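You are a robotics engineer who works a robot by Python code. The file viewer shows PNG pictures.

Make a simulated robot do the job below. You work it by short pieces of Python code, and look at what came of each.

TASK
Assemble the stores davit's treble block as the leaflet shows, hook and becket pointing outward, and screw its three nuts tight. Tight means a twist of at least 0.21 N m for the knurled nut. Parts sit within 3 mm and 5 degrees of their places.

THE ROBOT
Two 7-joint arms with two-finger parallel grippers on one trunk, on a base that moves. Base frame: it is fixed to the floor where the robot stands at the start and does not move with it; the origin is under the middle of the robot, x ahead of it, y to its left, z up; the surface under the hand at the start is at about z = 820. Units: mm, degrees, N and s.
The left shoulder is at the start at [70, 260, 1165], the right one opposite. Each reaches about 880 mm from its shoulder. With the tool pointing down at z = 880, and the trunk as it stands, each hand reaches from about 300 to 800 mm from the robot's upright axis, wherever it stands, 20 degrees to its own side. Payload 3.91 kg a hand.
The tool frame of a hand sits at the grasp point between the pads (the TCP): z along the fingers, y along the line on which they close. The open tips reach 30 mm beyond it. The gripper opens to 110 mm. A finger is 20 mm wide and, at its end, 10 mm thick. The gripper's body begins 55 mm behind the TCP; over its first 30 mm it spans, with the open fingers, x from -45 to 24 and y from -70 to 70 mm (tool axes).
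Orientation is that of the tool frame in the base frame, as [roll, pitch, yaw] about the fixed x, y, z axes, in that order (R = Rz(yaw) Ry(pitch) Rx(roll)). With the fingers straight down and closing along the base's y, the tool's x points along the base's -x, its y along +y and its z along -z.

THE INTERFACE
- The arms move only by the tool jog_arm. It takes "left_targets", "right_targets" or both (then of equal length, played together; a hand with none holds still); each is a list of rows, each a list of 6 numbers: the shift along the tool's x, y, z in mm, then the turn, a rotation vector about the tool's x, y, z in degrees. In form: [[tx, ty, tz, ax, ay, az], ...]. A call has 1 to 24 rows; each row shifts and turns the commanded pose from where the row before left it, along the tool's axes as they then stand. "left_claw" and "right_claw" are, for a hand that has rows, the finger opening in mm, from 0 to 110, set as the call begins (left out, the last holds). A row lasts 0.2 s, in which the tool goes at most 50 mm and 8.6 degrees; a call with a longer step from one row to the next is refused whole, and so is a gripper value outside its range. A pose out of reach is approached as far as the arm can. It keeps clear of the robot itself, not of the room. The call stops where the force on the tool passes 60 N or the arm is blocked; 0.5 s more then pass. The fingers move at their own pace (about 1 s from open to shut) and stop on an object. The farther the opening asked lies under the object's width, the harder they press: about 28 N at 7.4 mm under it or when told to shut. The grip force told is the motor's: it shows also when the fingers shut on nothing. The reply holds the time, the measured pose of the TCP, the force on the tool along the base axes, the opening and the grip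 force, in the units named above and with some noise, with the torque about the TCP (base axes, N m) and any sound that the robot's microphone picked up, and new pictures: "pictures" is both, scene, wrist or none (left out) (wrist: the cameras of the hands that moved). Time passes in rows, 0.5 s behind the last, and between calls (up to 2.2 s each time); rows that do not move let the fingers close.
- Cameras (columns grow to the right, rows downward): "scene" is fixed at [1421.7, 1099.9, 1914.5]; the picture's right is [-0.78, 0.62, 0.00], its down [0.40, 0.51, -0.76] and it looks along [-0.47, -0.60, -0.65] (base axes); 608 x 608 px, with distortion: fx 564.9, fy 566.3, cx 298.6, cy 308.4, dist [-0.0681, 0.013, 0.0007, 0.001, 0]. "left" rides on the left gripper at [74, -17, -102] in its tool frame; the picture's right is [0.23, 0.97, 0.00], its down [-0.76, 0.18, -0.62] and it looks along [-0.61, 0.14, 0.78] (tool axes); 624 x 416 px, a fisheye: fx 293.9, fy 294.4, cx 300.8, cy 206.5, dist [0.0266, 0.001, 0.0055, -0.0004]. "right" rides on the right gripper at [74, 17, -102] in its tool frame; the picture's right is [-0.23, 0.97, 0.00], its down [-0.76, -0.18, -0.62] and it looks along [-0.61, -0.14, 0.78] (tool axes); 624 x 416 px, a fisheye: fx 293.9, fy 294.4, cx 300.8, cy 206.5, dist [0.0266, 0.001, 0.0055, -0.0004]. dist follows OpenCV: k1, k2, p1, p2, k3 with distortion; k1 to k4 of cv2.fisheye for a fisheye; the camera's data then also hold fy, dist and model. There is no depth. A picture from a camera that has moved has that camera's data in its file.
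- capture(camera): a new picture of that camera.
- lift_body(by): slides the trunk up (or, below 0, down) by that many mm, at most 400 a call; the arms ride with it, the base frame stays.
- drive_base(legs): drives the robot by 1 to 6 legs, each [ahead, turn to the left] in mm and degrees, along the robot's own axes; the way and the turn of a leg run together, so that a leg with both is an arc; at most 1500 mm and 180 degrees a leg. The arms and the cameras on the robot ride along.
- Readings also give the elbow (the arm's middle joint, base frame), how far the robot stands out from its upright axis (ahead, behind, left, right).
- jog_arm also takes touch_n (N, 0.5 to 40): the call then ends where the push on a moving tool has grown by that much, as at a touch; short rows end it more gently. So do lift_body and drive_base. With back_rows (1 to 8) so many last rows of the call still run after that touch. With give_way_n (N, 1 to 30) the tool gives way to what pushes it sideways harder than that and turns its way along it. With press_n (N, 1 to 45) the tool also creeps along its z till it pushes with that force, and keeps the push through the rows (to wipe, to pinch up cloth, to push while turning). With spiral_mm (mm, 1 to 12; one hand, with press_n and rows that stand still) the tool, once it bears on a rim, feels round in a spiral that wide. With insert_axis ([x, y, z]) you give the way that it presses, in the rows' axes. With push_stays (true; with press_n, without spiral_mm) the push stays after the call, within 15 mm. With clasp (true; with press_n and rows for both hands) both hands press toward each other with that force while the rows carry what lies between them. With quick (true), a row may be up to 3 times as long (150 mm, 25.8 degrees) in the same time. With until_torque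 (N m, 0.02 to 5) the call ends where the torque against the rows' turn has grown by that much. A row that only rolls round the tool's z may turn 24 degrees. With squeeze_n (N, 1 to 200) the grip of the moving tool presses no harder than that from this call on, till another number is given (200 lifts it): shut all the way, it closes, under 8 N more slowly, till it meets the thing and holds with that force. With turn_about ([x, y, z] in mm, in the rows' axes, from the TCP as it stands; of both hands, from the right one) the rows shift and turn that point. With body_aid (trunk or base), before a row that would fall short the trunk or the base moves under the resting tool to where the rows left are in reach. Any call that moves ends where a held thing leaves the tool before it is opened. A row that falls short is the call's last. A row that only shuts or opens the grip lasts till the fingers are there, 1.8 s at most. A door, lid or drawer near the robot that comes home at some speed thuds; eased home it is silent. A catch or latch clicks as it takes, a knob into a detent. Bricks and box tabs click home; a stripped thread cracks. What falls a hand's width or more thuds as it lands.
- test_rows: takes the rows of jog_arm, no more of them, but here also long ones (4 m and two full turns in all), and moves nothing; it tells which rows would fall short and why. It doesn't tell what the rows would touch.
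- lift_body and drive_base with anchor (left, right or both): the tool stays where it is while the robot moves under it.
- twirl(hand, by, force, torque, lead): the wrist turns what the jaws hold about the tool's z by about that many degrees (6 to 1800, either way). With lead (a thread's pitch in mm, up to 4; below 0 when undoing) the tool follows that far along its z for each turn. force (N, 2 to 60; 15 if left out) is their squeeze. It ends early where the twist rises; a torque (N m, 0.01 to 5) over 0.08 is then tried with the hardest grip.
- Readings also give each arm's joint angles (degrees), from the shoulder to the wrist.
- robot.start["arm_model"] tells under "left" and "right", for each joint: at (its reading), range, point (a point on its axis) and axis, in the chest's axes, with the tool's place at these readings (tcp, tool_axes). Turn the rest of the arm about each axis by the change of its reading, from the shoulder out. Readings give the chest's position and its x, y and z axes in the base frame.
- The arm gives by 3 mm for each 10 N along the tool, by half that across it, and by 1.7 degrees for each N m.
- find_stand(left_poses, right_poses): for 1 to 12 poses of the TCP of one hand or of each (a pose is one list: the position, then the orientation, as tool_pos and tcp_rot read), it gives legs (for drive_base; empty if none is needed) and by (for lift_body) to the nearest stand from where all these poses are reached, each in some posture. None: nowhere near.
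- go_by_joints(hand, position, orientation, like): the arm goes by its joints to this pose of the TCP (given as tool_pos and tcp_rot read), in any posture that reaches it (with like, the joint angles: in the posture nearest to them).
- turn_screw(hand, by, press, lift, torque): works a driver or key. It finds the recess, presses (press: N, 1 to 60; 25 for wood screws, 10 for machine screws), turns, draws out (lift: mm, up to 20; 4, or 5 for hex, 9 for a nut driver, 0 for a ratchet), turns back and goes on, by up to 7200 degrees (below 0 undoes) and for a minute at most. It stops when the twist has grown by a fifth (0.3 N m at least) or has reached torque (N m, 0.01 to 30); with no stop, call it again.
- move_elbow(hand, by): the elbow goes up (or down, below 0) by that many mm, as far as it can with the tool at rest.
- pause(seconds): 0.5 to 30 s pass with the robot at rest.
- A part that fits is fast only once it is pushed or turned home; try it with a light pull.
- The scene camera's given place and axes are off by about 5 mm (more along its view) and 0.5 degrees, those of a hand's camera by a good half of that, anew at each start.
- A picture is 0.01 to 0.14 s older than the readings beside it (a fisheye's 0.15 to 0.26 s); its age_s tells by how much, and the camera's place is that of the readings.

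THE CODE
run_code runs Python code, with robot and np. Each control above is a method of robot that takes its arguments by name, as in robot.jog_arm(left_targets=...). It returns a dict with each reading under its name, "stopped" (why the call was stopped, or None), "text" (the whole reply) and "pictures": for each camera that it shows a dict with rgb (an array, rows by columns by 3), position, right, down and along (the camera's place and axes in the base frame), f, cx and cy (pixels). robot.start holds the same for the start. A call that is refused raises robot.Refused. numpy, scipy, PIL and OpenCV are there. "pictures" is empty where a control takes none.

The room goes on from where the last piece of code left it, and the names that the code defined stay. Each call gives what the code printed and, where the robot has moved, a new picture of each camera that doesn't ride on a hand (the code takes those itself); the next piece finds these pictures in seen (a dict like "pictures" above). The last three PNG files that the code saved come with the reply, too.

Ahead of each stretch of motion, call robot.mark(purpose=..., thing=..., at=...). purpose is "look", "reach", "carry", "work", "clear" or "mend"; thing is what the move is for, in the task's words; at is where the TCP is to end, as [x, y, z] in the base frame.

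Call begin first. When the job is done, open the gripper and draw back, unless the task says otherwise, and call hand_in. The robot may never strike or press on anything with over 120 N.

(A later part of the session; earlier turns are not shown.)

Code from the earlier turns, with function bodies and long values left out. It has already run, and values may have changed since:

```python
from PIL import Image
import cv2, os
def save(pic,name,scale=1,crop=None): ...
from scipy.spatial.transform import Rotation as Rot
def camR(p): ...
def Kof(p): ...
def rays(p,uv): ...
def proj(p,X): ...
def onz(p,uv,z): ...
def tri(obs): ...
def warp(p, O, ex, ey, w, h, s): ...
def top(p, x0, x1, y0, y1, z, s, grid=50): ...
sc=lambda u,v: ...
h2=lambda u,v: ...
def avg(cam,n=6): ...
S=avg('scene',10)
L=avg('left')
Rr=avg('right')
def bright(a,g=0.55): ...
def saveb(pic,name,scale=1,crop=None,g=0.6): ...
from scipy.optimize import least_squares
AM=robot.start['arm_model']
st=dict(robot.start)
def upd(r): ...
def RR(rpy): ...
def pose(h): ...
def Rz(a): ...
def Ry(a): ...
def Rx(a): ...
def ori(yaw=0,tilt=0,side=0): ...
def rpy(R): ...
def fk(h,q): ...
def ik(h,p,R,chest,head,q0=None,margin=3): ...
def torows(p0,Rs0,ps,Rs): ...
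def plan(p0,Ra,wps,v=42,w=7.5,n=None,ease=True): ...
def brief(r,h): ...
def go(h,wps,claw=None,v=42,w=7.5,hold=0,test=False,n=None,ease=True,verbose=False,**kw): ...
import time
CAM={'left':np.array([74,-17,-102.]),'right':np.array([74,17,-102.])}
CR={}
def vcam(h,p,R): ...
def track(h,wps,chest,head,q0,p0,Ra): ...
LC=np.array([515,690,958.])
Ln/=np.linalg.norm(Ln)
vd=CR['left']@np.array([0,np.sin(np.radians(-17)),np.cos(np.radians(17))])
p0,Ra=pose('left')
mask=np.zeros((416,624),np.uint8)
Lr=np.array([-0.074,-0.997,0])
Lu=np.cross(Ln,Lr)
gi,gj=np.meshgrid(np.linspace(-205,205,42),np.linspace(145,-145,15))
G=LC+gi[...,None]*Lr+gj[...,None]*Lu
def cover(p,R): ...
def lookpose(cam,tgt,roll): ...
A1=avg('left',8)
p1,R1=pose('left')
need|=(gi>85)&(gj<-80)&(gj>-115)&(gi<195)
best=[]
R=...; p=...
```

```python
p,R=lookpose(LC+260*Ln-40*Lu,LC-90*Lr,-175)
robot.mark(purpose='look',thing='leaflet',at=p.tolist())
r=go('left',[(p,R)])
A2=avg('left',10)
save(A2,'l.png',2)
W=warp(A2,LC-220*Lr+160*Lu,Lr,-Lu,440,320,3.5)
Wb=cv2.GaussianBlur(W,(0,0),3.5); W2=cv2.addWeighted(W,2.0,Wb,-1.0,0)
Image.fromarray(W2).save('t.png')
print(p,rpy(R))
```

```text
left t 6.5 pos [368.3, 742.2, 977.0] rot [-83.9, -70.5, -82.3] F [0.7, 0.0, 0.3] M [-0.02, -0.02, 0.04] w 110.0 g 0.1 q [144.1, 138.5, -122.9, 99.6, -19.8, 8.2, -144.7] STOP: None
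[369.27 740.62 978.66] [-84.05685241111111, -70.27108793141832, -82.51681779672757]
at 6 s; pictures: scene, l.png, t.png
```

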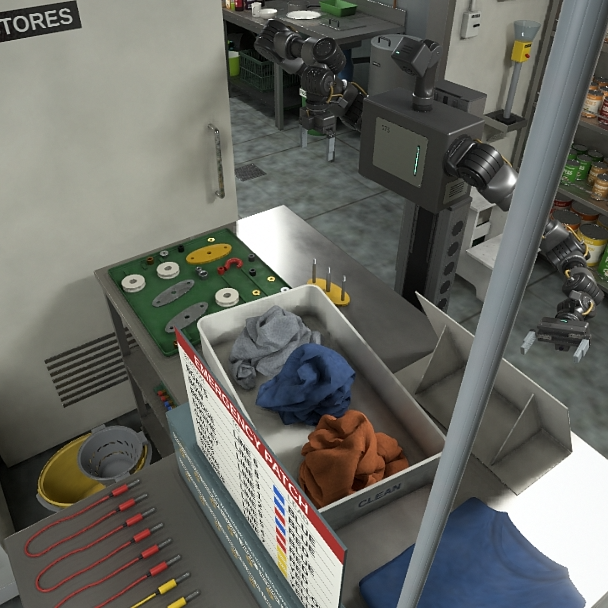

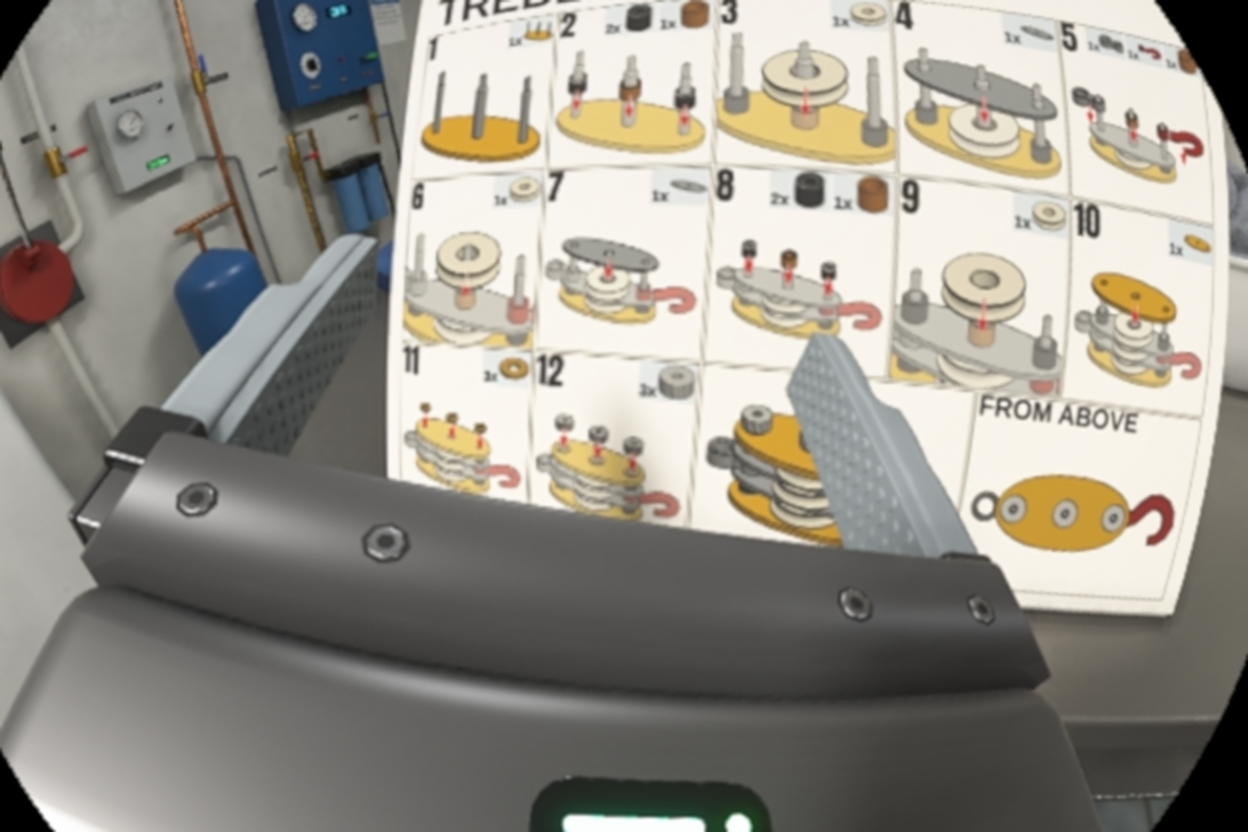

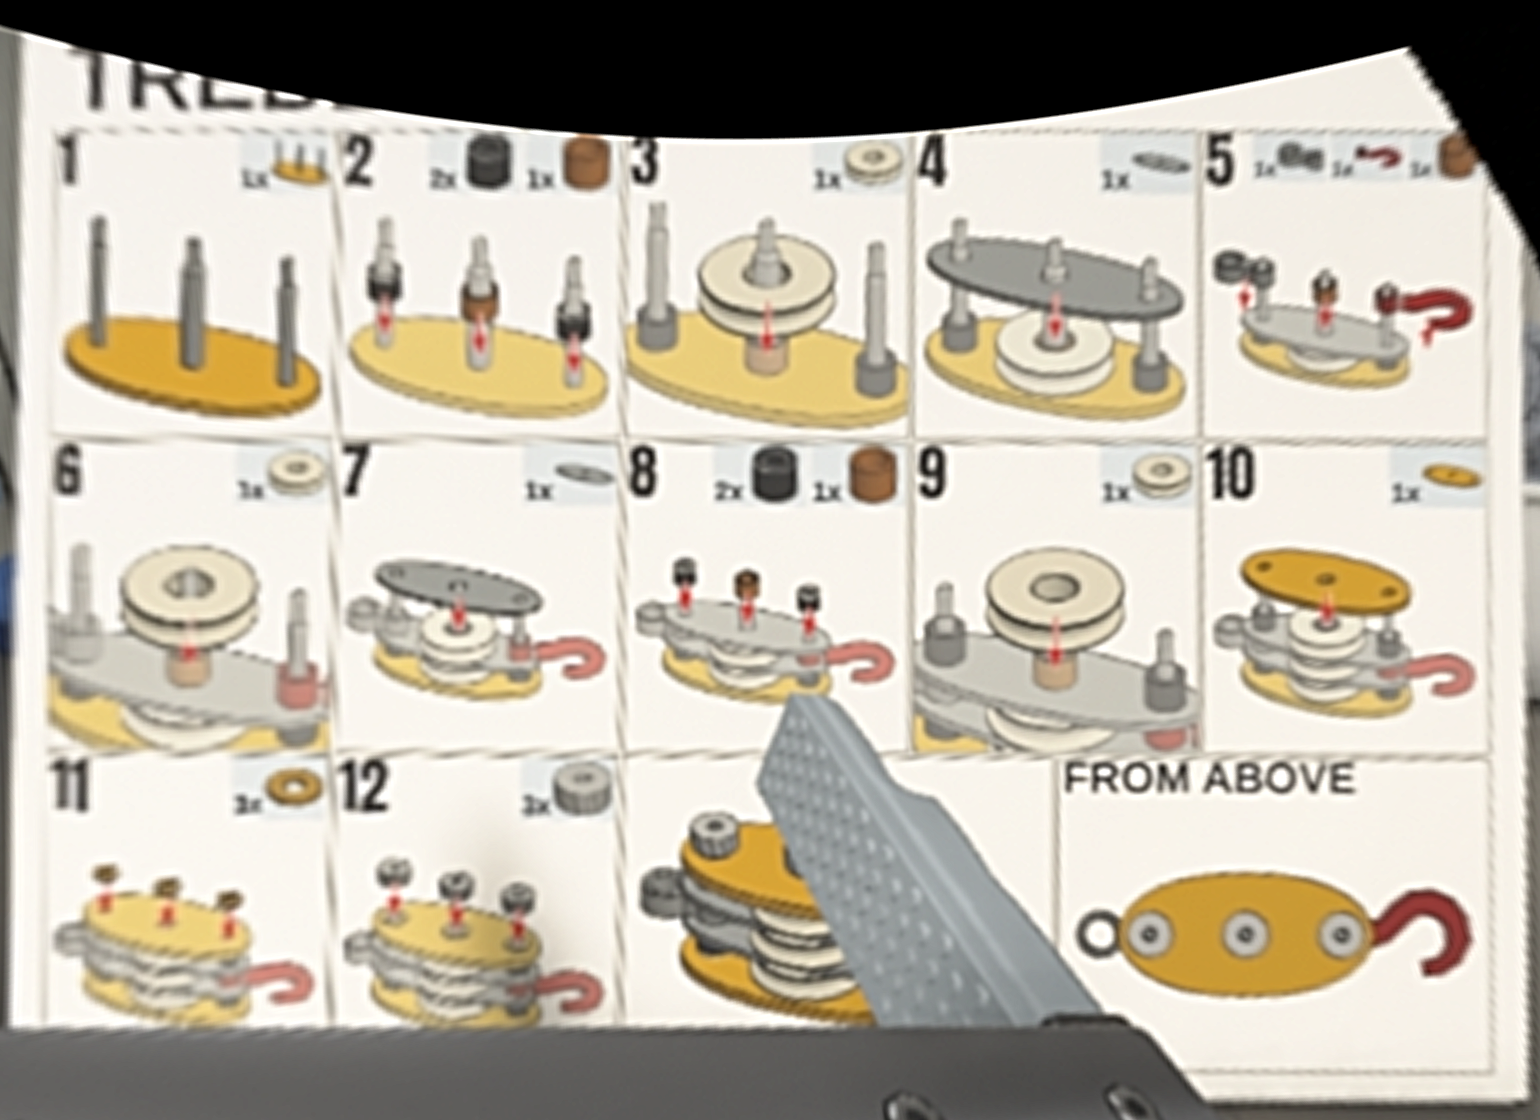

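```python
saveb(A2,'a.png',6,(500,290,624,416),0.5); saveb(A1,'b.png',5,(440,80,624,400),0.5)
e=onz(A2,[h2(1100,720),h2(1200,716)],820); print(e)
for uv in [h2(1150,750),h2(1150,797)]:
    for z in [790,760,700,600,470,130,0]: print(uv,onz(A2,uv,z))
print('A1',A1['position'])
print(onz(A1,[h2(1100,395),h2(1000,495)],820), onz(A1,[h2(1100,415),h2(1000,515)],0),onz(A1,[h2(1190,530),h2(1240,410),h2(1210,625)],100))
s5=lambda u,v:(u/5+60,v/5+250)
print('leg top',onz(S,s5(232,225),780),onz(S,s5(175,110),820))
for uv in [s5(318,535),s5(410,840),s5(405,895)]:
    for z in [520,470,420,150,100,0]: print(uv,onz(S,uv,z))
```

```text
[[371.35 541.37 820.  ]
 [368.27 482.59 820.  ]]
(574.75, 374.75) [[366.27 493.08 790.  ]]
(574.75, 374.75) [[377.67 468.05 760.  ]]
(574.75, 374.75) [[400.45 417.97 700.  ]]
(574.75, 374.75) [[438.42 334.52 600.  ]]
(574.75, 374.75) [[487.78 226.03 470.  ]]
(574.75, 374.75) [[616.88 -57.72 130.  ]]
(574.75, 374.75) [[ 666.24 -166.21    0.  ]]
(574.75, 398.25) [[342.47 499.97 790.  ]]
(574.75, 398.25) [[351.12 475.72 760.  ]]
(574.75, 398.25) [[368.42 427.24 700.  ]]
(574.75, 398.25) [[397.25 346.43 600.  ]]
(574.75, 398.25) [[434.73 241.37 470.  ]]
(574.75, 398.25) [[532.75 -33.38 130.  ]]
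(574.75, 398.25) [[ 570.23 -138.44    0.  ]]
A1 [ 315.4  635.4 1112. ]
[[370.56 477.96 820.  ]
 [375.08 553.85 820.  ]] [[500.33  69.95   0.  ]
 [516.08 352.28   0.  ]] [[239.44 170.04 100.  ]
 [287.86 -65.41 100.  ]
 [116.26 258.29 100.  ]]
leg top [[1041.46 -372.49  780.  ]] [[1035.4  -455.95  820.  ]]
(123.6, 357.0) [[1048.35 -351.01  520.  ]]
(123.6, 357.0) [[1034.96 -403.04  470.  ]]
(123.6, 357.0) [[1021.58 -455.06  420.  ]]
(123.6, 357.0) [[ 949.29 -735.98  150.  ]]
(123.6, 357.0) [[ 935.9  -788.01  100.  ]]
(123.6, 357.0) [[ 909.13 -892.05    0.  ]]
(142.0, 418.0) [[1118.8   -69.02  520.  ]]
(142.0, 418.0) [[1107.94 -110.93  470.  ]]
(142.0, 418.0) [[1097.08 -152.84  420.  ]]
(142.0, 418.0) [[1038.43 -379.16  150.  ]]
(142.0, 418.0) [[1027.57 -421.07  100.  ]]
(142.0, 418.0) [[1005.85 -504.9    -0.  ]]
(141.0, 429.0) [[1140.63  -32.38  520.  ]]
(141.0, 429.0) [[1130.55  -72.98  470.  ]]
(141.0, 429.0) [[1120.48 -113.58  420.  ]]
(141.0, 429.0) [[1066.06 -332.81  150.  ]]
(141.0, 429.0) [[1055.98 -373.41  100.  ]]
(141.0, 429.0) [[1035.82 -454.61    0.  ]]
at 6 s; pictures: a.png, b.png
```

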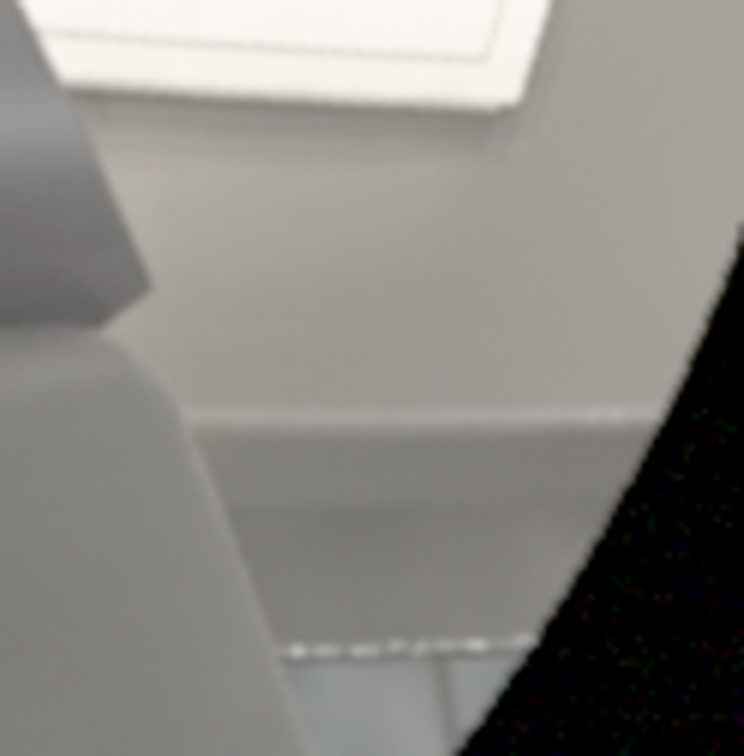

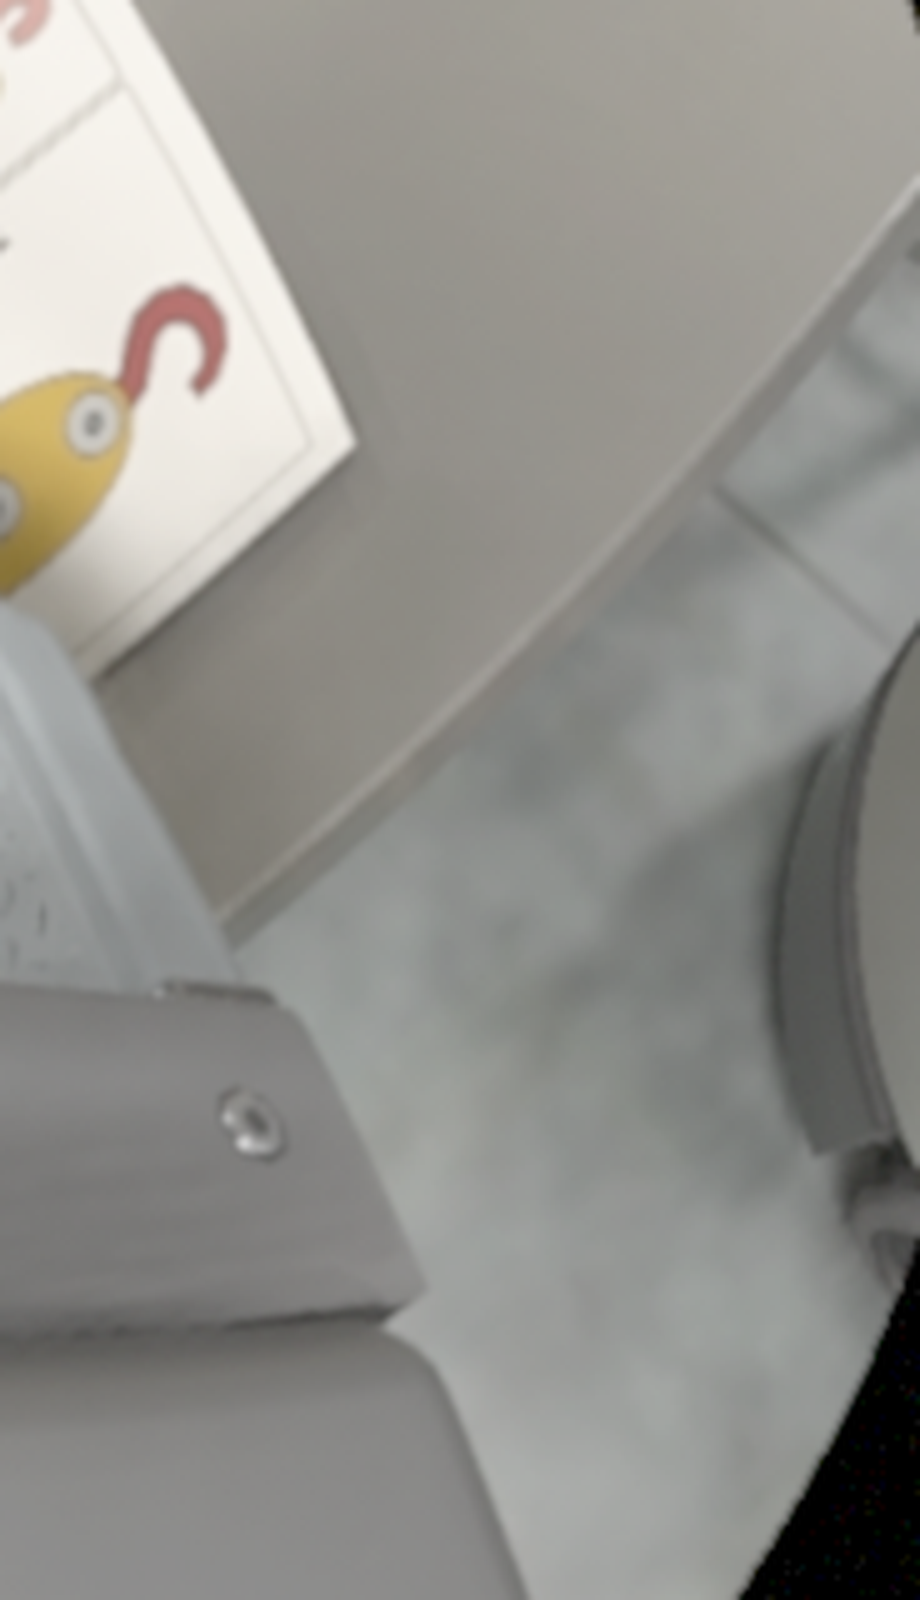

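```python
S=avg('scene',10)
s2=lambda u,v:((u+.5)/2-.5,(v+.5)/2-.5)
# refine scene camera on the hand cameras' points
obs=[(sc(938,274),[(L,h2(418,392))]),(sc(997,311),[(L,h2(515,403)),(Rr,h2(951,287))]),(sc(1058,345),[(L,h2(617,415)),(Rr,h2(1016,271))]),
(sc(936,368),[(L,h2(447,320))]),(sc(993,402),[(L,h2(530,328)),(Rr,h2(905,241))]),(sc(1051,438),[(L,h2(613,339)),(Rr,h2(964,229))]),
(sc(516,251),[(Rr,h2(524,468))]),(sc(581,230),[(Rr,h2(514,424))]),(sc(449,273),[(Rr,h2(533,507))]),(sc(525,198),[(Rr,h2(448,440)),(L,h2(62,365))]),(sc(764,355),[(Rr,h2(742,360))]),(sc(705,409),[(Rr,h2(771,418)),(L,h2(358,466))]),(sc(563,314),[(Rr,h2(630,473))]),(sc(813,58),[(Rr,h2(270,128))])]
def adj(p,x):
    q=dict(p); M=Rot.from_rotvec(np.radians(x[:3])).as_matrix()@camR(p); q['right'],q['down'],q['along']=M.T; q['position']=p['position']+x[3:6]; return q
def f(x):
    q=adj(S,x); res=[]
    for a,o in obs:
        X,_=tri([(q,a)]+o)
        for p,uv in [(q,a)]+o: res+=list(proj(p,X)[0]-uv)
    for a,o in [obs[9],obs[10],obs[11]]: res.append((tri([(q,a)]+o)[0][2]-827)/3)
    return np.r_[res,x[:3]/0.5,x[3:]/5]
s=least_squares(f,np.zeros(6)); SX=s.x; print(SX,np.abs(s.fun).max()); S1=adj(S,SX)
for a,o in obs: print(tri([(S1,a)]+o))
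print('handle',tri([(S1,s2(421,255)),(Rr,h2(115,653))]),tri([(S1,s2(433,385)),(Rr,h2(250,416))]),tri([(S1,s2(434,262)),(Rr,h2(148,652))]),tri([(S1,s2(444,393)),(Rr,h2(276,412))]))
print('basket',tri([(S1,s2(630,570)),(Rr,h2(985,393))]))
for z in [940,960,980]: print(z,onz(S1,[s2(632,570),s2(396,645),s2(890,880)],z))
print('cab edge',onz(S1,[s2(470,441)],820),onz(S1,[s2(20,930),s2(230,850)],20))
print('leg',onz(Rr,[h2(488,55)],0),onz(L,[h2(330,6)],0))
print('table',onz(S1,[s2(568,410),s2(188,542)],820))
Image.fromarray(top(S1,500,1100,-470,130,827,2)).save('t.png')
```

```text
[-0.   -0.34 -0.64  0.08 -3.4  -1.45] 1.587628663943974
(array([516.43,  46.14, 916.05]), [0.19, 0.19])
(array([512.24, 106.37, 914.74]), [1.38, 0.57, 1.03])
(array([506.46, 167.01, 915.63]), [1.04, 0.57, 1.44])
(array([517.21,  45.54, 826.91]), [0.53, 0.53])
(array([511.67, 106.4 , 828.02]), [0.47, 0.8, 0.96])
(array([507.06, 166.65, 828.65]), [0.61, 0.76, 1.09])
(array([ 689.84, -289.37,  832.44]), [0.36, 0.36])
(array([ 630.8 , -280.9 ,  831.83]), [0.56, 0.56])
(array([ 749.38, -298.01,  832.86]), [0.01, 0.01])
(array([ 637.41, -359.  ,  828.6 ]), [1.46, 2.44, 3.51])
(array([609.68, -52.39, 825.76]), [0.79, 0.79])
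(array([685.65, -28.01, 826.88]), [0.73, 0.46, 1.08])
(array([ 713.13, -180.44,  841.3 ]), [0.24, 0.24])
(array([ 294.49, -395.01,  818.93]), [1.85, 1.85])
handle (array([ 514.52, -498.53, 1151.01]), [1.06, 1.06]) (array([ 514.63, -501.87,  900.92]), [2.68, 2.68]) (array([ 513.48, -459.66, 1149.82]), [0.16, 0.16]) (array([ 515.13, -466.58,  901.96]), [0.67, 0.67])
basket (array([610.48, 151.07, 926.86]), [5.61, 5.61])
940 [[615.82 169.95 940.  ]
 [950.58  95.31 940.  ]
 [743.08 735.88 940.  ]]
960 [[632.39 188.99 960.  ]
 [960.26 115.89 960.  ]
 [757.03 743.29 960.  ]]
980 [[648.95 208.04 980.  ]
 [969.95 136.47 980.  ]
 [770.98 750.7  980.  ]]
cab edge [[ 500.21 -417.43  820.  ]] [[1530.62 -604.99   20.  ]
 [1111.38 -523.91   20.  ]]
leg [[ 318.13 -358.42    0.  ]] [[ 353.24 -421.85    0.  ]]
table [[ 295.99 -390.28  820.  ]
 [1026.35 -458.92  820.  ]]
at 6 s; pictures: t.png
```

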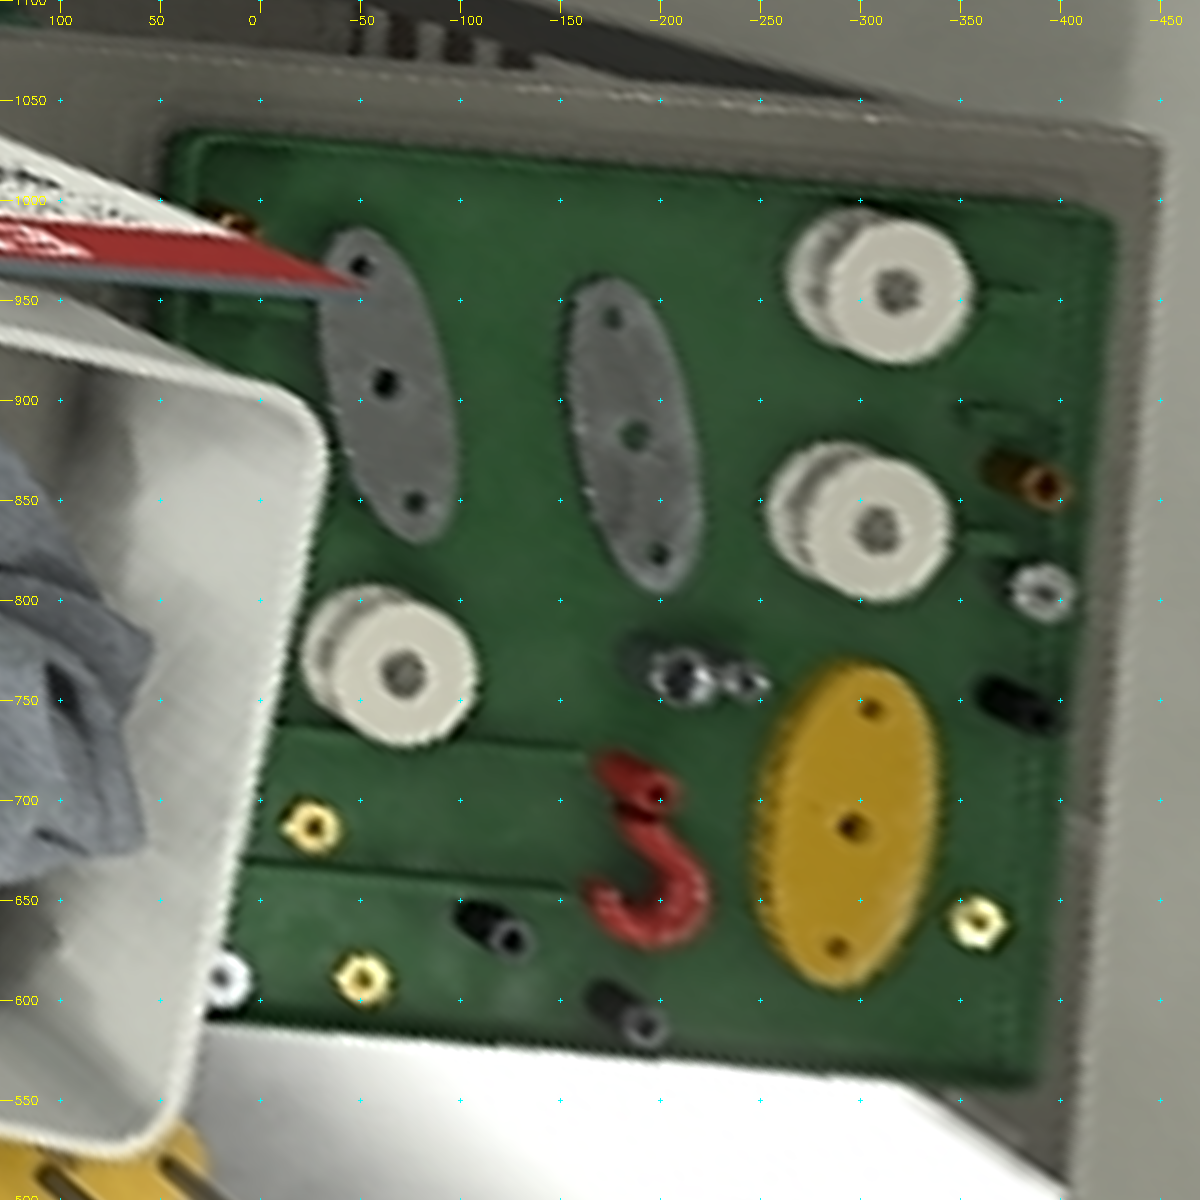

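```python
def fkJ(h,q):
    m=MM[h]; R=np.eye(3); t=np.zeros(3); pts=np.zeros((7,3)); ax=np.zeros((7,3))
    d=np.radians(q-m['at']); s=np.sin(d); c=1-np.cos(d)
    for i in range(7):
        p=m['p'][i]; pts[i]=R@p+t; ax[i]=R@m['a'][i]
        Ri=np.eye(3)+s[i]*m['K'][i]+c[i]*m['K2'][i]
        R=R@Ri; t=pts[i]-R@p
    e=R@m['tcp']+t
    return e,R@m['T'],pts,np.vstack([np.cross(ax,e-pts).T,200*ax.T])
MM={}
for h in AM:
    a=np.array(AM[h]['axis']); a/=np.linalg.norm(a,axis=1)[:,None]
    K=[np.array([[0,-v[2],v[1]],[v[2],0,-v[0]],[-v[1],v[0],0]]) for v in a]
    U,_,V=np.linalg.svd(np.array(AM[h]['tool_axes']).T)
    MM[h]=dict(at=np.array(AM[h]['at']),a=a,p=np.array(AM[h]['point']),K=K,K2=[k@k for k in K],tcp=np.array(AM[h]['tcp']),T=U@V,rg=np.array(AM[h]['range']))
def ik(h,p,R,chest,head,q0=None,margin=3,it=40,fix3=None):
    m=MM[h]; lo=m['rg'][:,0]+margin; hi=m['rg'][:,1]-margin
    if fix3 is not None: lo[2]=fix3-1e-6; hi[2]=fix3+1e-6
    q=np.clip(m['at'] if q0 is None else np.array(q0,float),lo,hi); B=Rz(head); pl=B.T@(np.array(p)-chest); Rl=B.T@R
    for k in range(it):
        e,Re,pts,J=fkJ(h,q); err=np.r_[pl-e,200*cv2.Rodrigues(Rl@Re.T)[0].ravel()]
        n=np.linalg.norm(err)
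        if n<0.2: break
        free=np.ones(7,bool)
        if fix3 is not None: free[2]=False
        for _ in range(3):
            Jf=J*free; dq=np.degrees(Jf.T@np.linalg.solve(Jf@Jf.T+(25+n*2)*np.eye(6),err))
            bad=((q<=lo+1e-6)&(dq<0))|((q>=hi-1e-6)&(dq>0))
            if not (bad&free).any(): break
            free&=~bad
        dq*=min(1,20/max(1e-9,np.abs(dq).max())); q=np.clip(q+dq,lo,hi)
    return q,n,pts@B.T+chest
asm=[((516,46,862),-84),((507,167,862),-84),((507,167,985),-84),((516,46,985),-84)]
far=[((990,25,860),-150),((962,-297,860),-170),((865,-372,860),-170),((635,-359,855),-130),((600,-172,860),-120),((615,30,860),-110),((885,-185,855),-170),((990,25,960),-150)]
print(robot.find_stand(right_poses=[list(p)+rpy(ori(y)) for p,y in asm+far])['text'])
print(robot.find_stand(right_poses=[list(p)+rpy(ori(y)) for p,y in asm+far[1:7]])['text'])
def fam(p,R,ch,hd):
    out=[]
    for q3 in [-140,-120,-100,-80,-60,-40,-20,0,20]:
        bestr=None
        for q0 in ([100,20,q3,90,-60,10,-60],[20,20,q3,80,-20,-70,0],[20,20,q3,80,-20,70,0]):
            q,e,pts=ik('right',p,R,ch,hd,q0,fix3=q3)
            if e<2: bestr=(q,pts); break
        if bestr: out.append(bestr)
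    return out
ch=np.array([200,0,1165.])
for p,y in asm+far:
    print(p,y)
    for q,pts in fam(p,ori(y),ch,25): print('   ',q.round(),pts[3].round())
```

```text
legs: None
by: None
legs: [[150.0, 0.0], [0.0, 30.0]]
by: 0.0
(516, 46, 862) -84
    [ 121.  -12. -140.  138.  -29.  -12.  -33.] [ 627.   20. 1334.]
    [ 106.    1. -120.  139.  -58.  -10.  -30.] [ 697.  -30. 1255.]
(507, 167, 862) -84
    [ 110.  -13. -120.  117.  -51.    3.  -36.] [ 642.   39. 1273.]
    [  92.   -6. -100.  115.  -80.   -3.  -41.] [ 681.   16. 1171.]
(507, 167, 985) -84
    [ 135.  -11. -120.  121.  -36.   21.  -31.] [ 577.   -3. 1412.]
    [ 117.   -5. -100.  119.  -66.   17.  -35.] [ 652.   -8. 1330.]
(516, 46, 985) -84
(990, 25, 860) -150
    [  74.    9.    0.   13.  -47.  -87. -147.] [ 733. -106. 1095.]
(962, -297, 860) -170
    [ 104.   47. -140.   57.  -60.   29.  -61.] [ 730. -329. 1206.]
    [  96.   49. -120.   50.  -73.   19.  -72.] [ 730. -334. 1179.]
(865, -372, 860) -170
    [ 116.   68. -140.   83.  -65.   12.  -61.] [ 658. -452. 1214.]
    [ 104.   71. -120.   81.  -74.    7.  -65.] [ 654. -460. 1186.]
    [  91.   72. -100.   79.  -81.    2.  -68.] [ 652. -464. 1162.]
    [-51. 127.   0.  89. -33.  24. -45.] [ 679. -396. 1286.]
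    [-55. 118.  20.  86. -53.  18. -55.] [ 666. -434. 1248.]
(635, -359, 855) -130
    [  88.   97. -100.  136.  -81.   -8.  -77.] [ 517. -558. 1160.]
    [ 65.  97. -80. 136. -77.  -9. -77.] [ 522. -555. 1177.]
    [ 41.  98. -60. 136. -72.  -9. -77.] [ 527. -552. 1197.]
    [ 13. 103. -40. 136. -63.  -9. -78.] [ 539. -541. 1232.]
(600, -172, 860) -120
(615, 30, 860) -110
    [ 116.    8. -140.  129.  -38.   -4.  -28.] [ 702.  -86. 1311.]
    [ 104.   18. -120.  129.  -62.   -5.  -29.] [ 738. -133. 1240.]
(885, -185, 855) -170
    [ 110.   45. -140.   87.  -55.   16.  -35.] [ 727. -322. 1239.]
    [ 101.   50. -120.   84.  -69.    9.  -41.] [ 726. -342. 1199.]
    [  90.   52. -100.   81.  -80.    2.  -46.] [ 724. -351. 1161.]
    [-63. 142.  20.  90. -37.  21. -26.] [ 727. -286. 1278.]
(990, 25, 960) -150
at 6 s; pictures: scene
```

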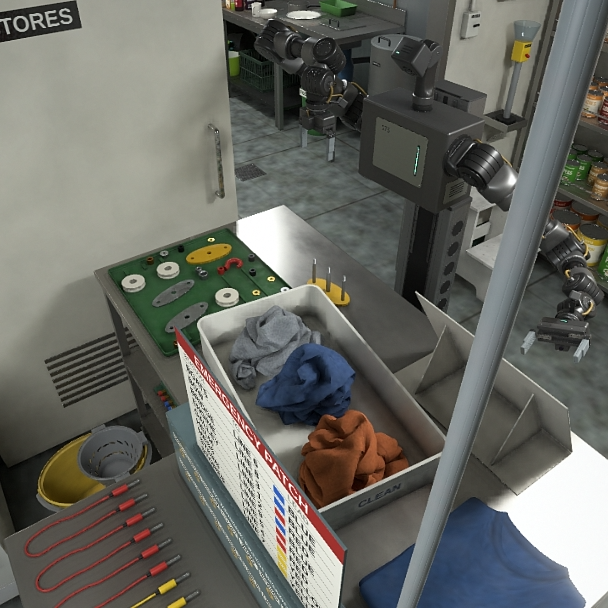

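```python
def bfk(h,Q):
    m=MM[h]; N=len(Q); R=np.tile(np.eye(3),(N,1,1)); t=np.zeros((N,3)); pts=np.zeros((N,7,3)); ax=np.zeros((N,7,3))
    d=np.radians(Q-m['at'])
    for i in range(7):
        p=m['p'][i]; pts[:,i]=R@p+t; ax[:,i]=R@m['a'][i]
        R=R@(np.eye(3)+np.sin(d[:,i])[:,None,None]*m['K'][i]+(1-np.cos(d[:,i]))[:,None,None]*m['K2'][i]); t=pts[:,i]-R@p
    e=R@m['tcp']+t
    return e,R@m['T'],pts,ax
def bik_down(h,Pl,q3,it=30,margin=2):
    m=MM[h]; lo=m['rg'][:,0]+margin; hi=m['rg'][:,1]-margin; N=len(Pl)
    Q=np.tile([105.,30,q3,100,-60,5,-60],(N,1)); idx=[0,1,3,4,5]
    for k in range(it):
        e,Re,pts,ax=bfk(h,Q); z=Re[:,:,2]
        err=np.c_[Pl-e,200*(np.array([0,0,-1])-z)]
        J=np.concatenate([np.cross(ax,e[:,None]-pts),200*np.cross(ax,z[:,None])],2)[:,idx]
        n=np.linalg.norm(err,axis=1)
        dq=np.degrees(np.linalg.solve(J@J.transpose(0,2,1)+(10+n*5)[:,None,None]*np.eye(5),(J@err[:,:,None]))[:,:,0])
        dq*=np.minimum(1,20/np.maximum(1e-9,np.abs(dq).max(1)))[:,None]
        Q[:,idx]+=dq; Q=np.clip(Q,lo,hi)
    return Q,n,pts
t0=time.time()
gx=np.arange(100,861,30); gy=np.arange(-760,401,30); gz=np.array([-480,-420,-360,-300,-240,-180,-120,-60])
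Gp=np.array(np.meshgrid(gx,gy,gz,indexing='ij')).reshape(3,-1).T.astype(float)
TB={}
for q3 in [-144,-130,-115,-100]:
    TB[q3]=bik_down('right',Gp,q3,25)
print(time.time()-t0)
ok=np.array([TB[k][1]<2 for k in TB]).reshape(4,len(gx),len(gy),len(gz))
for iz in [1,3,5]:
    print('z rel',gz[iz],' cols y from 380 to -760')
    for ix in range(len(gx)-1,-1,-1): print('%4d'%gx[ix],''.join(str(ok[:,ix,iy,iz].sum()) if ok[:,ix,iy,iz].any() else '.' for iy in range(len(gy)-1,-1,-1)))
```

```text
3.3955531120300293
z rel -420  cols y from 380 to -760
 850 .......................................
 820 .......................................
 790 .......................................
 760 .......................................
 730 .......................................
 700 .......................................
 670 .................12233332211...........
 640 ..............13444444444444311........
 610 .............44444444444444444421......
 580 ............4444444444444444444431.....
 550 ...........344444444444444444444442....
 520 ..........244444444444444444444444431..
 490 .........13344444444444444444444444431.
 460 .........233444444444444444444444444431
 430 .........233444444444444444444444444442
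 400 .........233444444444444444444444444444
 370 .........112233333344444444444444444444
 340 ..........12233333333444444444444444444
 310 ..........11223333333344444444444444444
 280 ..........11222333333334444444444444444
 250 ...........1122322221..2444444444444444
 220 ............1.1122.......34444444444444
 190 ...............11.........3444443333334
 160 ...........................444433333333
 130 ...........................444333322223
 100 ............................43333222222
z rel -300  cols y from 380 to -760
 850 .......................................
 820 .......................................
 790 .......................................
 760 .......................................
 730 .......................................
 700 ..................11111111.............
 670 ..............123333333333321..........
 640 .............2333444444444433321.......
 610 ............334444444444444444332......
 580 ...........344444444444444444444331....
 550 ..........24444444444444444444444331...
 520 .........1344444444444444444444444332..
 490 .........23344444444444444444444444431.
 460 .........233444444444444444444444444431
 430 .........233444444444444444444444444433
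 400 .........223344444444333333333334444443
 370 .........123334444333333333333333333444
 340 .........122334443332..2333333333223334
 310 .........112233332........33332.......3
 280 ..........122232............3..........
 250 ...........1121........................
 220 ............1..........................
 190 .......................................
 160 .......................................
 130 .......................................
 100 .......................................
z rel -180  cols y from 380 to -760
 850 .......................................
 820 .......................................
 790 .......................................
 760 .......................................
 730 .......................................
 700 ...................11111...............
 670 ..............11222222222221...........
 640 ............1223333333332222211........
 610 ............33333333333332222221.......
 580 ...........33333333333333322222211.....
 550 ..........2333333333333333222222211....
 520 .........123444433333333332222222111...
 490 .........2344444444333333322222111111..
 460 .........2334444444433333322221111111..
 430 ........1233444444444333332221111......
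 400 ........12333444444444333322111........
 370 ........122334444444444333221..........
 340 .........122334444........21...........
 310 .........1223334.......................
 280 .........112233........................
 250 ..........1122.........................
 220 ...........111.........................
 190 ............1..........................
 160 .......................................
 130 .......................................
 100 .......................................
at 6 s; pictures: none, as the robot has not moved
```

```python
names=['sR','sL','sRh','sLh','B2','B3?','Sh3','B1','Sh2','Pl2','Pl1','K3','N3','W3','K2','K1','N1','cheek','hook']
TP=np.array([(516,46,862),(507,167,862),(516,46,975),(507,167,975),(990,25,860),(880,30,860),(962,-297,860),(865,-372,860),(845,-290,860),(885,-185,855),(908,-60,855),(752,-365,860),(810,-378,858),(637,-359,855),(600,-172,860),(640,-105,860),(615,30,858),(690,-289,855),(713,-180,860)],float)
def cabclear(pts):
    # pts (...,3): distance from cabinet (face + near side) and its handle
    x,y=pts[...,0],pts[...,1]; dy=y-(-500-0.094*(x-515)); dx=425-x
    d=np.where(dx>0,np.hypot(dx,np.maximum(dy,0)),dy)
    dz=np.maximum(0,np.maximum(pts[...,2]-1150,900-pts[...,2]))
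    return np.minimum(d,np.sqrt((x-514)**2+(y+460)**2+dz**2)-10)
stands=np.array([(x,y,hd) for x in [100,150,185,215] for y in [-50,0,50,100,150] for hd in [0,10,20,30,40,50]],float)
zs=[1165,1230,1290]
c,s_=np.cos(np.radians(stands[:,2])),np.sin(np.radians(stands[:,2]))
res={}
for cz in zs:
    d=TP[None]-np.c_[stands[:,:2],np.full(len(stands),cz)][:,None]
    Pl=np.stack([c[:,None]*d[...,0]+s_[:,None]*d[...,1],-s_[:,None]*d[...,0]+c[:,None]*d[...,1],d[...,2]],-1)
    cl=[]
    for q3 in [-144,-130,-115,-100]:
        Q,n,pts=bik_down('right',Pl.reshape(-1,3),q3,25)
        el=pts[:,3].reshape(len(stands),len(TP),3)
        E=np.stack([c[:,None]*el[...,0]-s_[:,None]*el[...,1]+stands[:,:1],s_[:,None]*el[...,0]+c[:,None]*el[...,1]+stands[:,1:2],el[...,2]+cz],-1)
        cl.append(np.where(n.reshape(len(stands),-1)<2,cabclear(E),-999))
    res[cz]=np.array(cl)
out=[]
for i,sd in enumerate(stands):
    for cz in zs:
        b=res[cz][:,i].max(0); good=b>90
        out.append((good.sum(),sd.tolist(),cz,[(names[j],int(b[j])) for j in np.where(~good)[0]]))
out.sort(key=lambda a:-a[0])
for o in out[:25]: print(o)
print('any z'); out=[]
for i,sd in enumerate(stands):
    b=np.max([res[cz][:,i].max(0) for cz in zs],0); good=b>90
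    out.append((good.sum(),sd.tolist(),[(names[j],int(b[j])) for j in np.where(~good)[0]]))
out.sort(key=lambda a:-a[0])
for o in out[:20]: print(o)
```

```text
(np.int64(18), [150.0, 0.0, 50.0], 1290, [('sRh', -999)])
(np.int64(18), [185.0, 0.0, 50.0], 1290, [('sRh', -999)])
(np.int64(18), [185.0, 50.0, 40.0], 1290, [('sRh', -999)])
(np.int64(17), [100.0, 0.0, 50.0], 1290, [('sRh', -999), ('B2', -999)])
(np.int64(17), [150.0, 50.0, 40.0], 1290, [('sRh', -999), ('B2', -999)])
(np.int64(17), [150.0, 100.0, 40.0], 1290, [('sRh', -999), ('sLh', -999)])
(np.int64(17), [215.0, 50.0, 40.0], 1290, [('sR', -999), ('sRh', -999)])
(np.int64(16), [100.0, 0.0, 50.0], 1230, [('sRh', -999), ('B2', -999), ('cheek', 89)])
(np.int64(16), [100.0, 50.0, 50.0], 1290, [('sRh', -999), ('B2', -999), ('Sh3', -999)])
(np.int64(16), [100.0, 100.0, 40.0], 1290, [('sRh', -999), ('B2', -999), ('Sh3', -999)])
(np.int64(16), [150.0, 0.0, 50.0], 1230, [('sR', -999), ('sRh', -999), ('K2', -999)])
(np.int64(16), [150.0, 50.0, 50.0], 1230, [('sR', -999), ('sRh', -999), ('sLh', -999)])
(np.int64(16), [150.0, 50.0, 50.0], 1290, [('sR', -999), ('sRh', -999), ('sLh', -999)])
(np.int64(16), [150.0, 100.0, 20.0], 1290, [('B2', -999), ('Sh3', -999), ('W3', 45)])
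(np.int64(16), [150.0, 100.0, 40.0], 1230, [('sR', -999), ('sRh', -999), ('sLh', -999)])
(np.int64(16), [150.0, 100.0, 50.0], 1290, [('sR', -999), ('sRh', -999), ('sLh', -999)])
(np.int64(16), [150.0, 150.0, 30.0], 1290, [('sRh', -999), ('B2', -999), ('Sh3', -999)])
(np.int64(16), [185.0, -50.0, 50.0], 1290, [('sRh', -999), ('K3', 81), ('N3', 84)])
(np.int64(16), [185.0, 50.0, 50.0], 1290, [('sR', -999), ('sRh', -999), ('sLh', -999)])
(np.int64(16), [185.0, 100.0, 10.0], 1290, [('B2', -999), ('Sh3', -999), ('W3', 38)])
(np.int64(16), [185.0, 100.0, 40.0], 1290, [('sR', -999), ('sRh', -999), ('sLh', -999)])
(np.int64(16), [185.0, 100.0, 50.0], 1290, [('sR', -999), ('sRh', -999), ('sLh', -999)])
(np.int64(16), [185.0, 150.0, 30.0], 1230, [('sR', -999), ('sRh', -999), ('sLh', -999)])
(np.int64(16), [185.0, 150.0, 40.0], 1290, [('sR', -999), ('sRh', -999), ('sLh', -999)])
(np.int64(16), [215.0, 0.0, 50.0], 1290, [('sR', -999), ('sRh', -999), ('K2', -999)])
any z
(np.int64(18), [150.0, 0.0, 50.0], [('sRh', -999)])
(np.int64(18), [150.0, 50.0, 40.0], [('sRh', -999)])
(np.int64(18), [185.0, 0.0, 50.0], [('sRh', -999)])
(np.int64(18), [185.0, 50.0, 40.0], [('sRh', -999)])
(np.int64(17), [100.0, 0.0, 50.0], [('sRh', -999), ('B2', -999)])
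(np.int64(17), [100.0, 50.0, 50.0], [('sRh', -999), ('B2', -999)])
(np.int64(17), [150.0, 100.0, 40.0], [('sRh', -999), ('sLh', -999)])
(np.int64(17), [215.0, 50.0, 40.0], [('sR', -999), ('sRh', -999)])
(np.int64(17), [215.0, 150.0, 20.0], [('sRh', -999), ('W3', 67)])
(np.int64(16), [100.0, 50.0, 30.0], [('B2', -999), ('Sh3', -999), ('W3', 36)])
(np.int64(16), [100.0, 100.0, 40.0], [('sRh', -999), ('B2', -999), ('Sh3', -999)])
(np.int64(16), [150.0, 50.0, 50.0], [('sR', -999), ('sRh', -999), ('sLh', -999)])
(np.int64(16), [150.0, 100.0, 20.0], [('B2', -999), ('Sh3', -999), ('W3', 45)])
(np.int64(16), [150.0, 100.0, 50.0], [('sR', -999), ('sRh', -999), ('sLh', -999)])
(np.int64(16), [150.0, 150.0, 30.0], [('sRh', -999), ('B2', -999), ('Sh3', -999)])
(np.int64(16), [150.0, 150.0, 50.0], [('sR', -999), ('sRh', -999), ('sLh', -999)])
(np.int64(16), [185.0, -50.0, 50.0], [('sRh', -999), ('K3', 81), ('N3', 84)])
(np.int64(16), [185.0, 50.0, 50.0], [('sR', -999), ('sRh', -999), ('sLh', -999)])
(np.int64(16), [185.0, 100.0, 10.0], [('B2', -999), ('Sh3', -999), ('W3', 38)])
(np.int64(16), [185.0, 100.0, 30.0], [('sRh', -999), ('W3', 68), ('cheek', 89)])
at 6 s; pictures: none, as the robot has not moved
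```

```python
extra=[('mid1',(560,-60,965)),('K2h',(600,-172,930)),('W3h',(637,-359,930)),('K1h',(640,-105,950))]
TP2=np.vstack([TP,[e[1] for e in extra]]); names2=names+[e[0] for e in extra]
stands=np.array([(x,y,hd) for x in [120,150,180,210] for y in [-20,20,60,100] for hd in [25,32,40,47,55]],float)
zs=[1230,1290,1340,1390]
c,s_=np.cos(np.radians(stands[:,2])),np.sin(np.radians(stands[:,2]))
rg=MM['right']['rg']; res={}
for cz in zs:
    d=TP2[None]-np.c_[stands[:,:2],np.full(len(stands),cz)][:,None]
    Pl=np.stack([c[:,None]*d[...,0]+s_[:,None]*d[...,1],-s_[:,None]*d[...,0]+c[:,None]*d[...,1],d[...,2]],-1)
    cl=[]
    for q3 in [-140,-130,-120,-110,-95,-80]:
        Q,n,pts=bik_down('right',Pl.reshape(-1,3),q3,25)
        el=pts[:,3].reshape(len(stands),len(TP2),3)
        E=np.stack([c[:,None]*el[...,0]-s_[:,None]*el[...,1]+stands[:,:1],s_[:,None]*el[...,0]+c[:,None]*el[...,1]+stands[:,1:2],el[...,2]+cz],-1)
        mg=np.minimum(Q-rg[:,0],rg[:,1]-Q)[:,:6].min(1).reshape(len(stands),-1)
        cl.append(np.where(n.reshape(len(stands),-1)<2,np.minimum(mg,(cabclear(E)-85)/4),-99))
    res[cz]=np.array(cl).max(0)
fi=[names2.index('B2'),names2.index('Sh3')]; oi=[j for j in range(len(names2)) if j not in fi]
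out=[]
for i,sd in enumerate(stands):
    fb=np.max([res[cz][i,fi] for cz in zs],0)
    for cz in zs:
        b=res[cz][i]; j=np.array(oi)[np.argsort(b[oi])[:3]]
        out.append((round(float(min(b[oi].min(),fb.min())),1),sd.tolist(),cz,[(names2[k],int(b[k])) for k in j],'asm',b[:4].round(),'far',b[fi].round(),fb.round()))
out.sort(key=lambda a:-a[0])
for o in out[:16]: print(*o)
print('shelf',onz(S1,[s2(1085,510),s2(1215,590)],100),'stool',onz(S1,[s2(930,500),s2(1090,490)],230),onz(S1,[s2(950,420)],480))
```

```text
4.2 [120.0, -20.0, 55.0] 1390 [('mid1', 4), ('sRh', 5), ('K2h', 15)] asm [25. 27.  5. 20.] far [-99. -99.] [ 7. 27.]
3.9 [150.0, -20.0, 47.0] 1390 [('mid1', 3), ('sRh', 7), ('W3', 7)] asm [26. 26.  8. 20.] far [-99.  16.] [ 7. 27.]
3.6 [150.0, 60.0, 40.0] 1390 [('sRh', 3), ('mid1', 3), ('W3h', 11)] asm [24. 24.  4. 17.] far [-99. -99.] [ 7. 17.]
2.1 [150.0, 20.0, 47.0] 1390 [('mid1', 2), ('sRh', 3), ('K2h', 13)] asm [23. 25.  3. 18.] far [-99. -99.] [17. 28.]
2.0 [180.0, 100.0, 32.0] 1390 [('sRh', 2), ('mid1', 2), ('W3h', 4)] asm [22. 21.  2. 16.] far [-99. -99.] [16. 17.]
-5.9 [180.0, 60.0, 32.0] 1390 [('W3h', -5), ('W3', 0), ('mid1', 4)] asm [21. 22.  6. 18.] far [-99. -99.] [ 7. 18.]
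-7.6 [210.0, 100.0, 25.0] 1390 [('W3h', -7), ('W3', 0), ('mid1', 2)] asm [18. 18.  4. 17.] far [-99. -99.] [17. 18.]
-8.9 [180.0, -20.0, 40.0] 1390 [('W3h', -8), ('W3', -2), ('K3', 2)] asm [22. 24. 11. 21.] far [-99.  25.] [17. 32.]
-14.9 [210.0, 20.0, 32.0] 1390 [('W3h', -14), ('W3', -6), ('K3', 1)] asm [17. 21.  8. 19.] far [-99.  26.] [17. 29.]
-23.5 [210.0, -20.0, 32.0] 1390 [('W3h', -23), ('W3', -11), ('K3', -4)] asm [19. 18. 14. 16.] far [-99.  27.] [ 7. 29.]
-99.0 [120.0, -20.0, 25.0] 1230 [('B3?', -99), ('Pl1', -99), ('W3h', -32)] asm [22. 17. 16. 18.] far [-99. -99.] [-99. -99.]
-99.0 [120.0, -20.0, 25.0] 1290 [('B3?', -99), ('Pl1', -99), ('W3h', -29)] asm [21. 17. 19. 17.] far [-99. -99.] [-99. -99.]
-99.0 [120.0, -20.0, 25.0] 1340 [('B3?', -99), ('Pl1', -99), ('W3h', -25)] asm [23. 17. 22. 17.] far [-99. -99.] [-99. -99.]
-99.0 [120.0, -20.0, 25.0] 1390 [('Pl2', -99), ('B3?', -99), ('Pl1', -99)] asm [26. 18. 21. 17.] far [-99. -99.] [-99. -99.]
-99.0 [120.0, -20.0, 32.0] 1230 [('mid1', -99), ('W3h', -31), ('W3', -27)] asm [17. 24.  9. 25.] far [-99. -99.] [-99. -99.]
-99.0 [120.0, -20.0, 32.0] 1290 [('W3h', -28), ('W3', -23), ('K3', -8)] asm [20. 23. 12. 25.] far [-99. -99.] [-99. -99.]
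shelf [[-1232.82   -35.88   100.  ]
 [-1187.07   378.51   100.  ]] stool [[ -762.37  -238.21   230.  ]
 [-1133.98     2.19   230.  ]] [[-751.08 -224.9   480.  ]]
at 6 s; pictures: none, as the robot has not moved
```

```python
print(st['chest position'])
robot.mark(purpose='reach',thing='spacer in the tray',at=[640,-105,950])
r=upd(robot.lift_body(by=1390-st['chest position'][2])); brief(r,'left'); brief(r,'right'); print(r['chest position'],r['left_elbow'],r['right_elbow'])
ST=np.array([145,0,0.]); HD=47
def w2r(p,R): return Rz(-HD)@(np.array(p)-ST),Rz(-HD)@R
def camtop(h,cam,tgt,roll=0,ang=17):
    d=np.array(tgt,float)-cam; d/=np.linalg.norm(d)
    v=CR[h]@np.array([0,np.sin(np.radians(-ang)),np.cos(np.radians(ang))])
    dn=np.array([0,0,-1.]); 
    R=Rot.align_vectors([d,dn],[v,CR[h][:,1]],weights=[np.inf,1])[0].as_matrix()
    R=Rot.from_rotvec(d*np.radians(roll)).as_matrix()@R
    return np.array(cam)-R@CAM[h],R
p1,R1=pose('left')
for cam in [(300,215,985),(300,260,1000),(285,170,985),(320,270,1010)]:
  for roll in [0,20,-20]:
    p,R=camtop('left',np.array(cam,float),(512,106,885),roll)
    a,b=w2r(p,R)
    t=robot.test_rows(left_targets=plan(p1,R1,[(a+[0,60,150],b),(a,b)])[:24])
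    print(cam,roll,p.round(),R[:,2],a.round(),len(plan(p1,R1,[(a+[0,60,150],b),(a,b)])),t['text'][:230])
```

```text
[-0.7, 0.3, 1165.5]
left t 9.8 pos [369.0, 743.8, 1202.3] rot [-83.9, -70.4, -82.3] F [0.5, -0.4, 0.3] M [0.05, -0.01, 0.03] w 110.0 g 0.0 q [143.3, 138.1, -123.3, 99.6, -18.6, 8.3, -144.2] STOP: None
right t 9.8 pos [364.7, -129.2, 1399.0] rot [180.0, 0.0, -180.0] F [-0.5, -0.3, -0.4] M [-0.01, 0.01, 0.03] w 109.9 g 0.0 q [133.7, 22.7, -85.7, 122.8, -83.7, 45.2, -165.6] STOP: None
[-0.4, -0.8, 1388.2] [-74.0, 533.2, 1164.4] [330.0, -376.1, 1638.7]
(300, 215, 985) 0 [389. 169. 907.] [ 0.89 -0.46 -0.02] [290. -63. 907.] 28 left hand would fall short: row 9, 10, 11, 12, 13, 14, 15, 16, 17, 18, 19, 20, 21, 22, 23, 24 (row 9: joint 2, 3, 4 at its end (1 is at the shoulder); short by 11.0 mm and 1.0 degrees; another posture of the arm reaches the last p
(300, 215, 985) 20 [395. 179. 909.] [ 0.82 -0.57 -0.04] [301. -61. 909.] 28 left hand would fall short: row 9, 10, 11, 12, 13, 14, 15, 16, 17, 18, 19, 20, 21, 22, 23, 24 (row 9: joint 2, 3 at its end (1 is at the shoulder); short by 11.0 mm and 1.0 degrees; another posture of the arm reaches the last pose
(300, 215, 985) -20 [385. 159. 909.] [ 0.94 -0.34 -0.04] [279. -67. 909.] 29 left hand would fall short: row 9, 10, 11, 12, 13, 14, 15, 16, 17, 18, 19, 20, 21, 22, 23, 24 (row 9: joint 3, 4 at its end (1 is at the shoulder); short by 29.0 mm and 3.0 degrees; another posture of the arm reaches the last pose
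(300, 260, 1000) 0 [380. 202. 920.] [ 0.81 -0.59 -0.04] [308. -34. 920.] 27 left hand would fall short: row 10, 11, 12, 13, 14, 15, 16, 17, 18, 19, 20, 21, 22, 23, 24 (row 10: joint 2, 3, 4 at its end (1 is at the shoulder); short by 9.0 mm and 1.0 degrees; another posture of the arm reaches the last pose
(300, 260, 1000) 20 [387. 210. 922.] [ 0.73 -0.69 -0.06] [319. -34. 922.] 27 left hand would fall short: row 11, 19, 20, 21, 22, 23, 24 (row 11: joint 7 at its end (1 is at the shoulder); short by 11.0 mm and 1.0 degrees; another posture of the arm reaches the last pose; with body_aid the robot looks for a
(300, 260, 1000) -20 [374. 192. 922.] [ 0.87 -0.48 -0.06] [297. -37. 922.] 28 left hand would fall short: row 10, 11, 12, 13, 14, 16, 17, 18, 19, 20, 21, 22, 23, 24 (row 10: joint 3, 4 at its end (1 is at the shoulder); short by 37.0 mm and 4.0 degrees; another posture of the arm reaches the last pose; with
(285, 170, 985) 0 [381. 143. 907.] [ 0.96 -0.27 -0.02] [266. -76. 907.] 29 left hand would fall short: row 9, 10, 11, 12, 13, 14, 15, 16, 17, 18, 19, 20, 21, 22, 23, 24 (row 9: joint 2, 3, 4 at its end (1 is at the shoulder); short by 36.0 mm and 3.0 degrees; another posture of the arm reaches the last p
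(285, 170, 985) 20 [385. 153. 908.] [ 0.92 -0.39 -0.05] [276. -71. 908.] 29 left hand would fall short: row 9, 10, 11, 12, 13, 14, 15, 16, 17, 18, 19, 20, 21, 22, 23, 24 (row 9: joint 2, 3 at its end (1 is at the shoulder); short by 34.0 mm and 3.0 degrees; another posture of the arm reaches the last pose
(285, 170, 985) -20 [379. 132. 909.] [ 0.99 -0.15 -0.04] [256. -81. 909.] 29 left hand would fall short: row 8, 9, 10, 11, 12, 13, 14, 15, 16, 17, 18, 19, 20, 21, 22, 23, 24 (row 8: joint 2, 3, 4 at its end (1 is at the shoulder); short by 20.0 mm and 1.0 degrees; another posture of the arm reaches the las
(320, 270, 1010) 0 [392. 208. 926.] [ 0.76 -0.65 -0.08] [321. -39. 926.] 28 left hand would fall short: row 11, 12, 13, 14, 15, 16, 17, 18, 19, 20, 21, 22, 23, 24 (row 11: joint 2, 3, 4 at its end (1 is at the shoulder); short by 14.0 mm and 1.0 degrees; another posture of the arm reaches the last pose; w
(320, 270, 1010) 20 [400. 216. 928.] [ 0.67 -0.74 -0.1 ] [332. -40. 928.] 28 every row is in reach
(320, 270, 1010) -20 [386. 199. 928.] [ 0.83 -0.55 -0.1 ] [310. -41. 928.] 28 left hand would fall short: row 10, 11, 12, 13, 14, 16, 17, 18, 19, 20, 21, 22, 23, 24 (row 10: joint 3, 4 at its end (1 is at the shoulder); short by 37.0 mm and 4.0 degrees; another posture of the arm reaches the last pose; with
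at 10 s; pictures: scene
```

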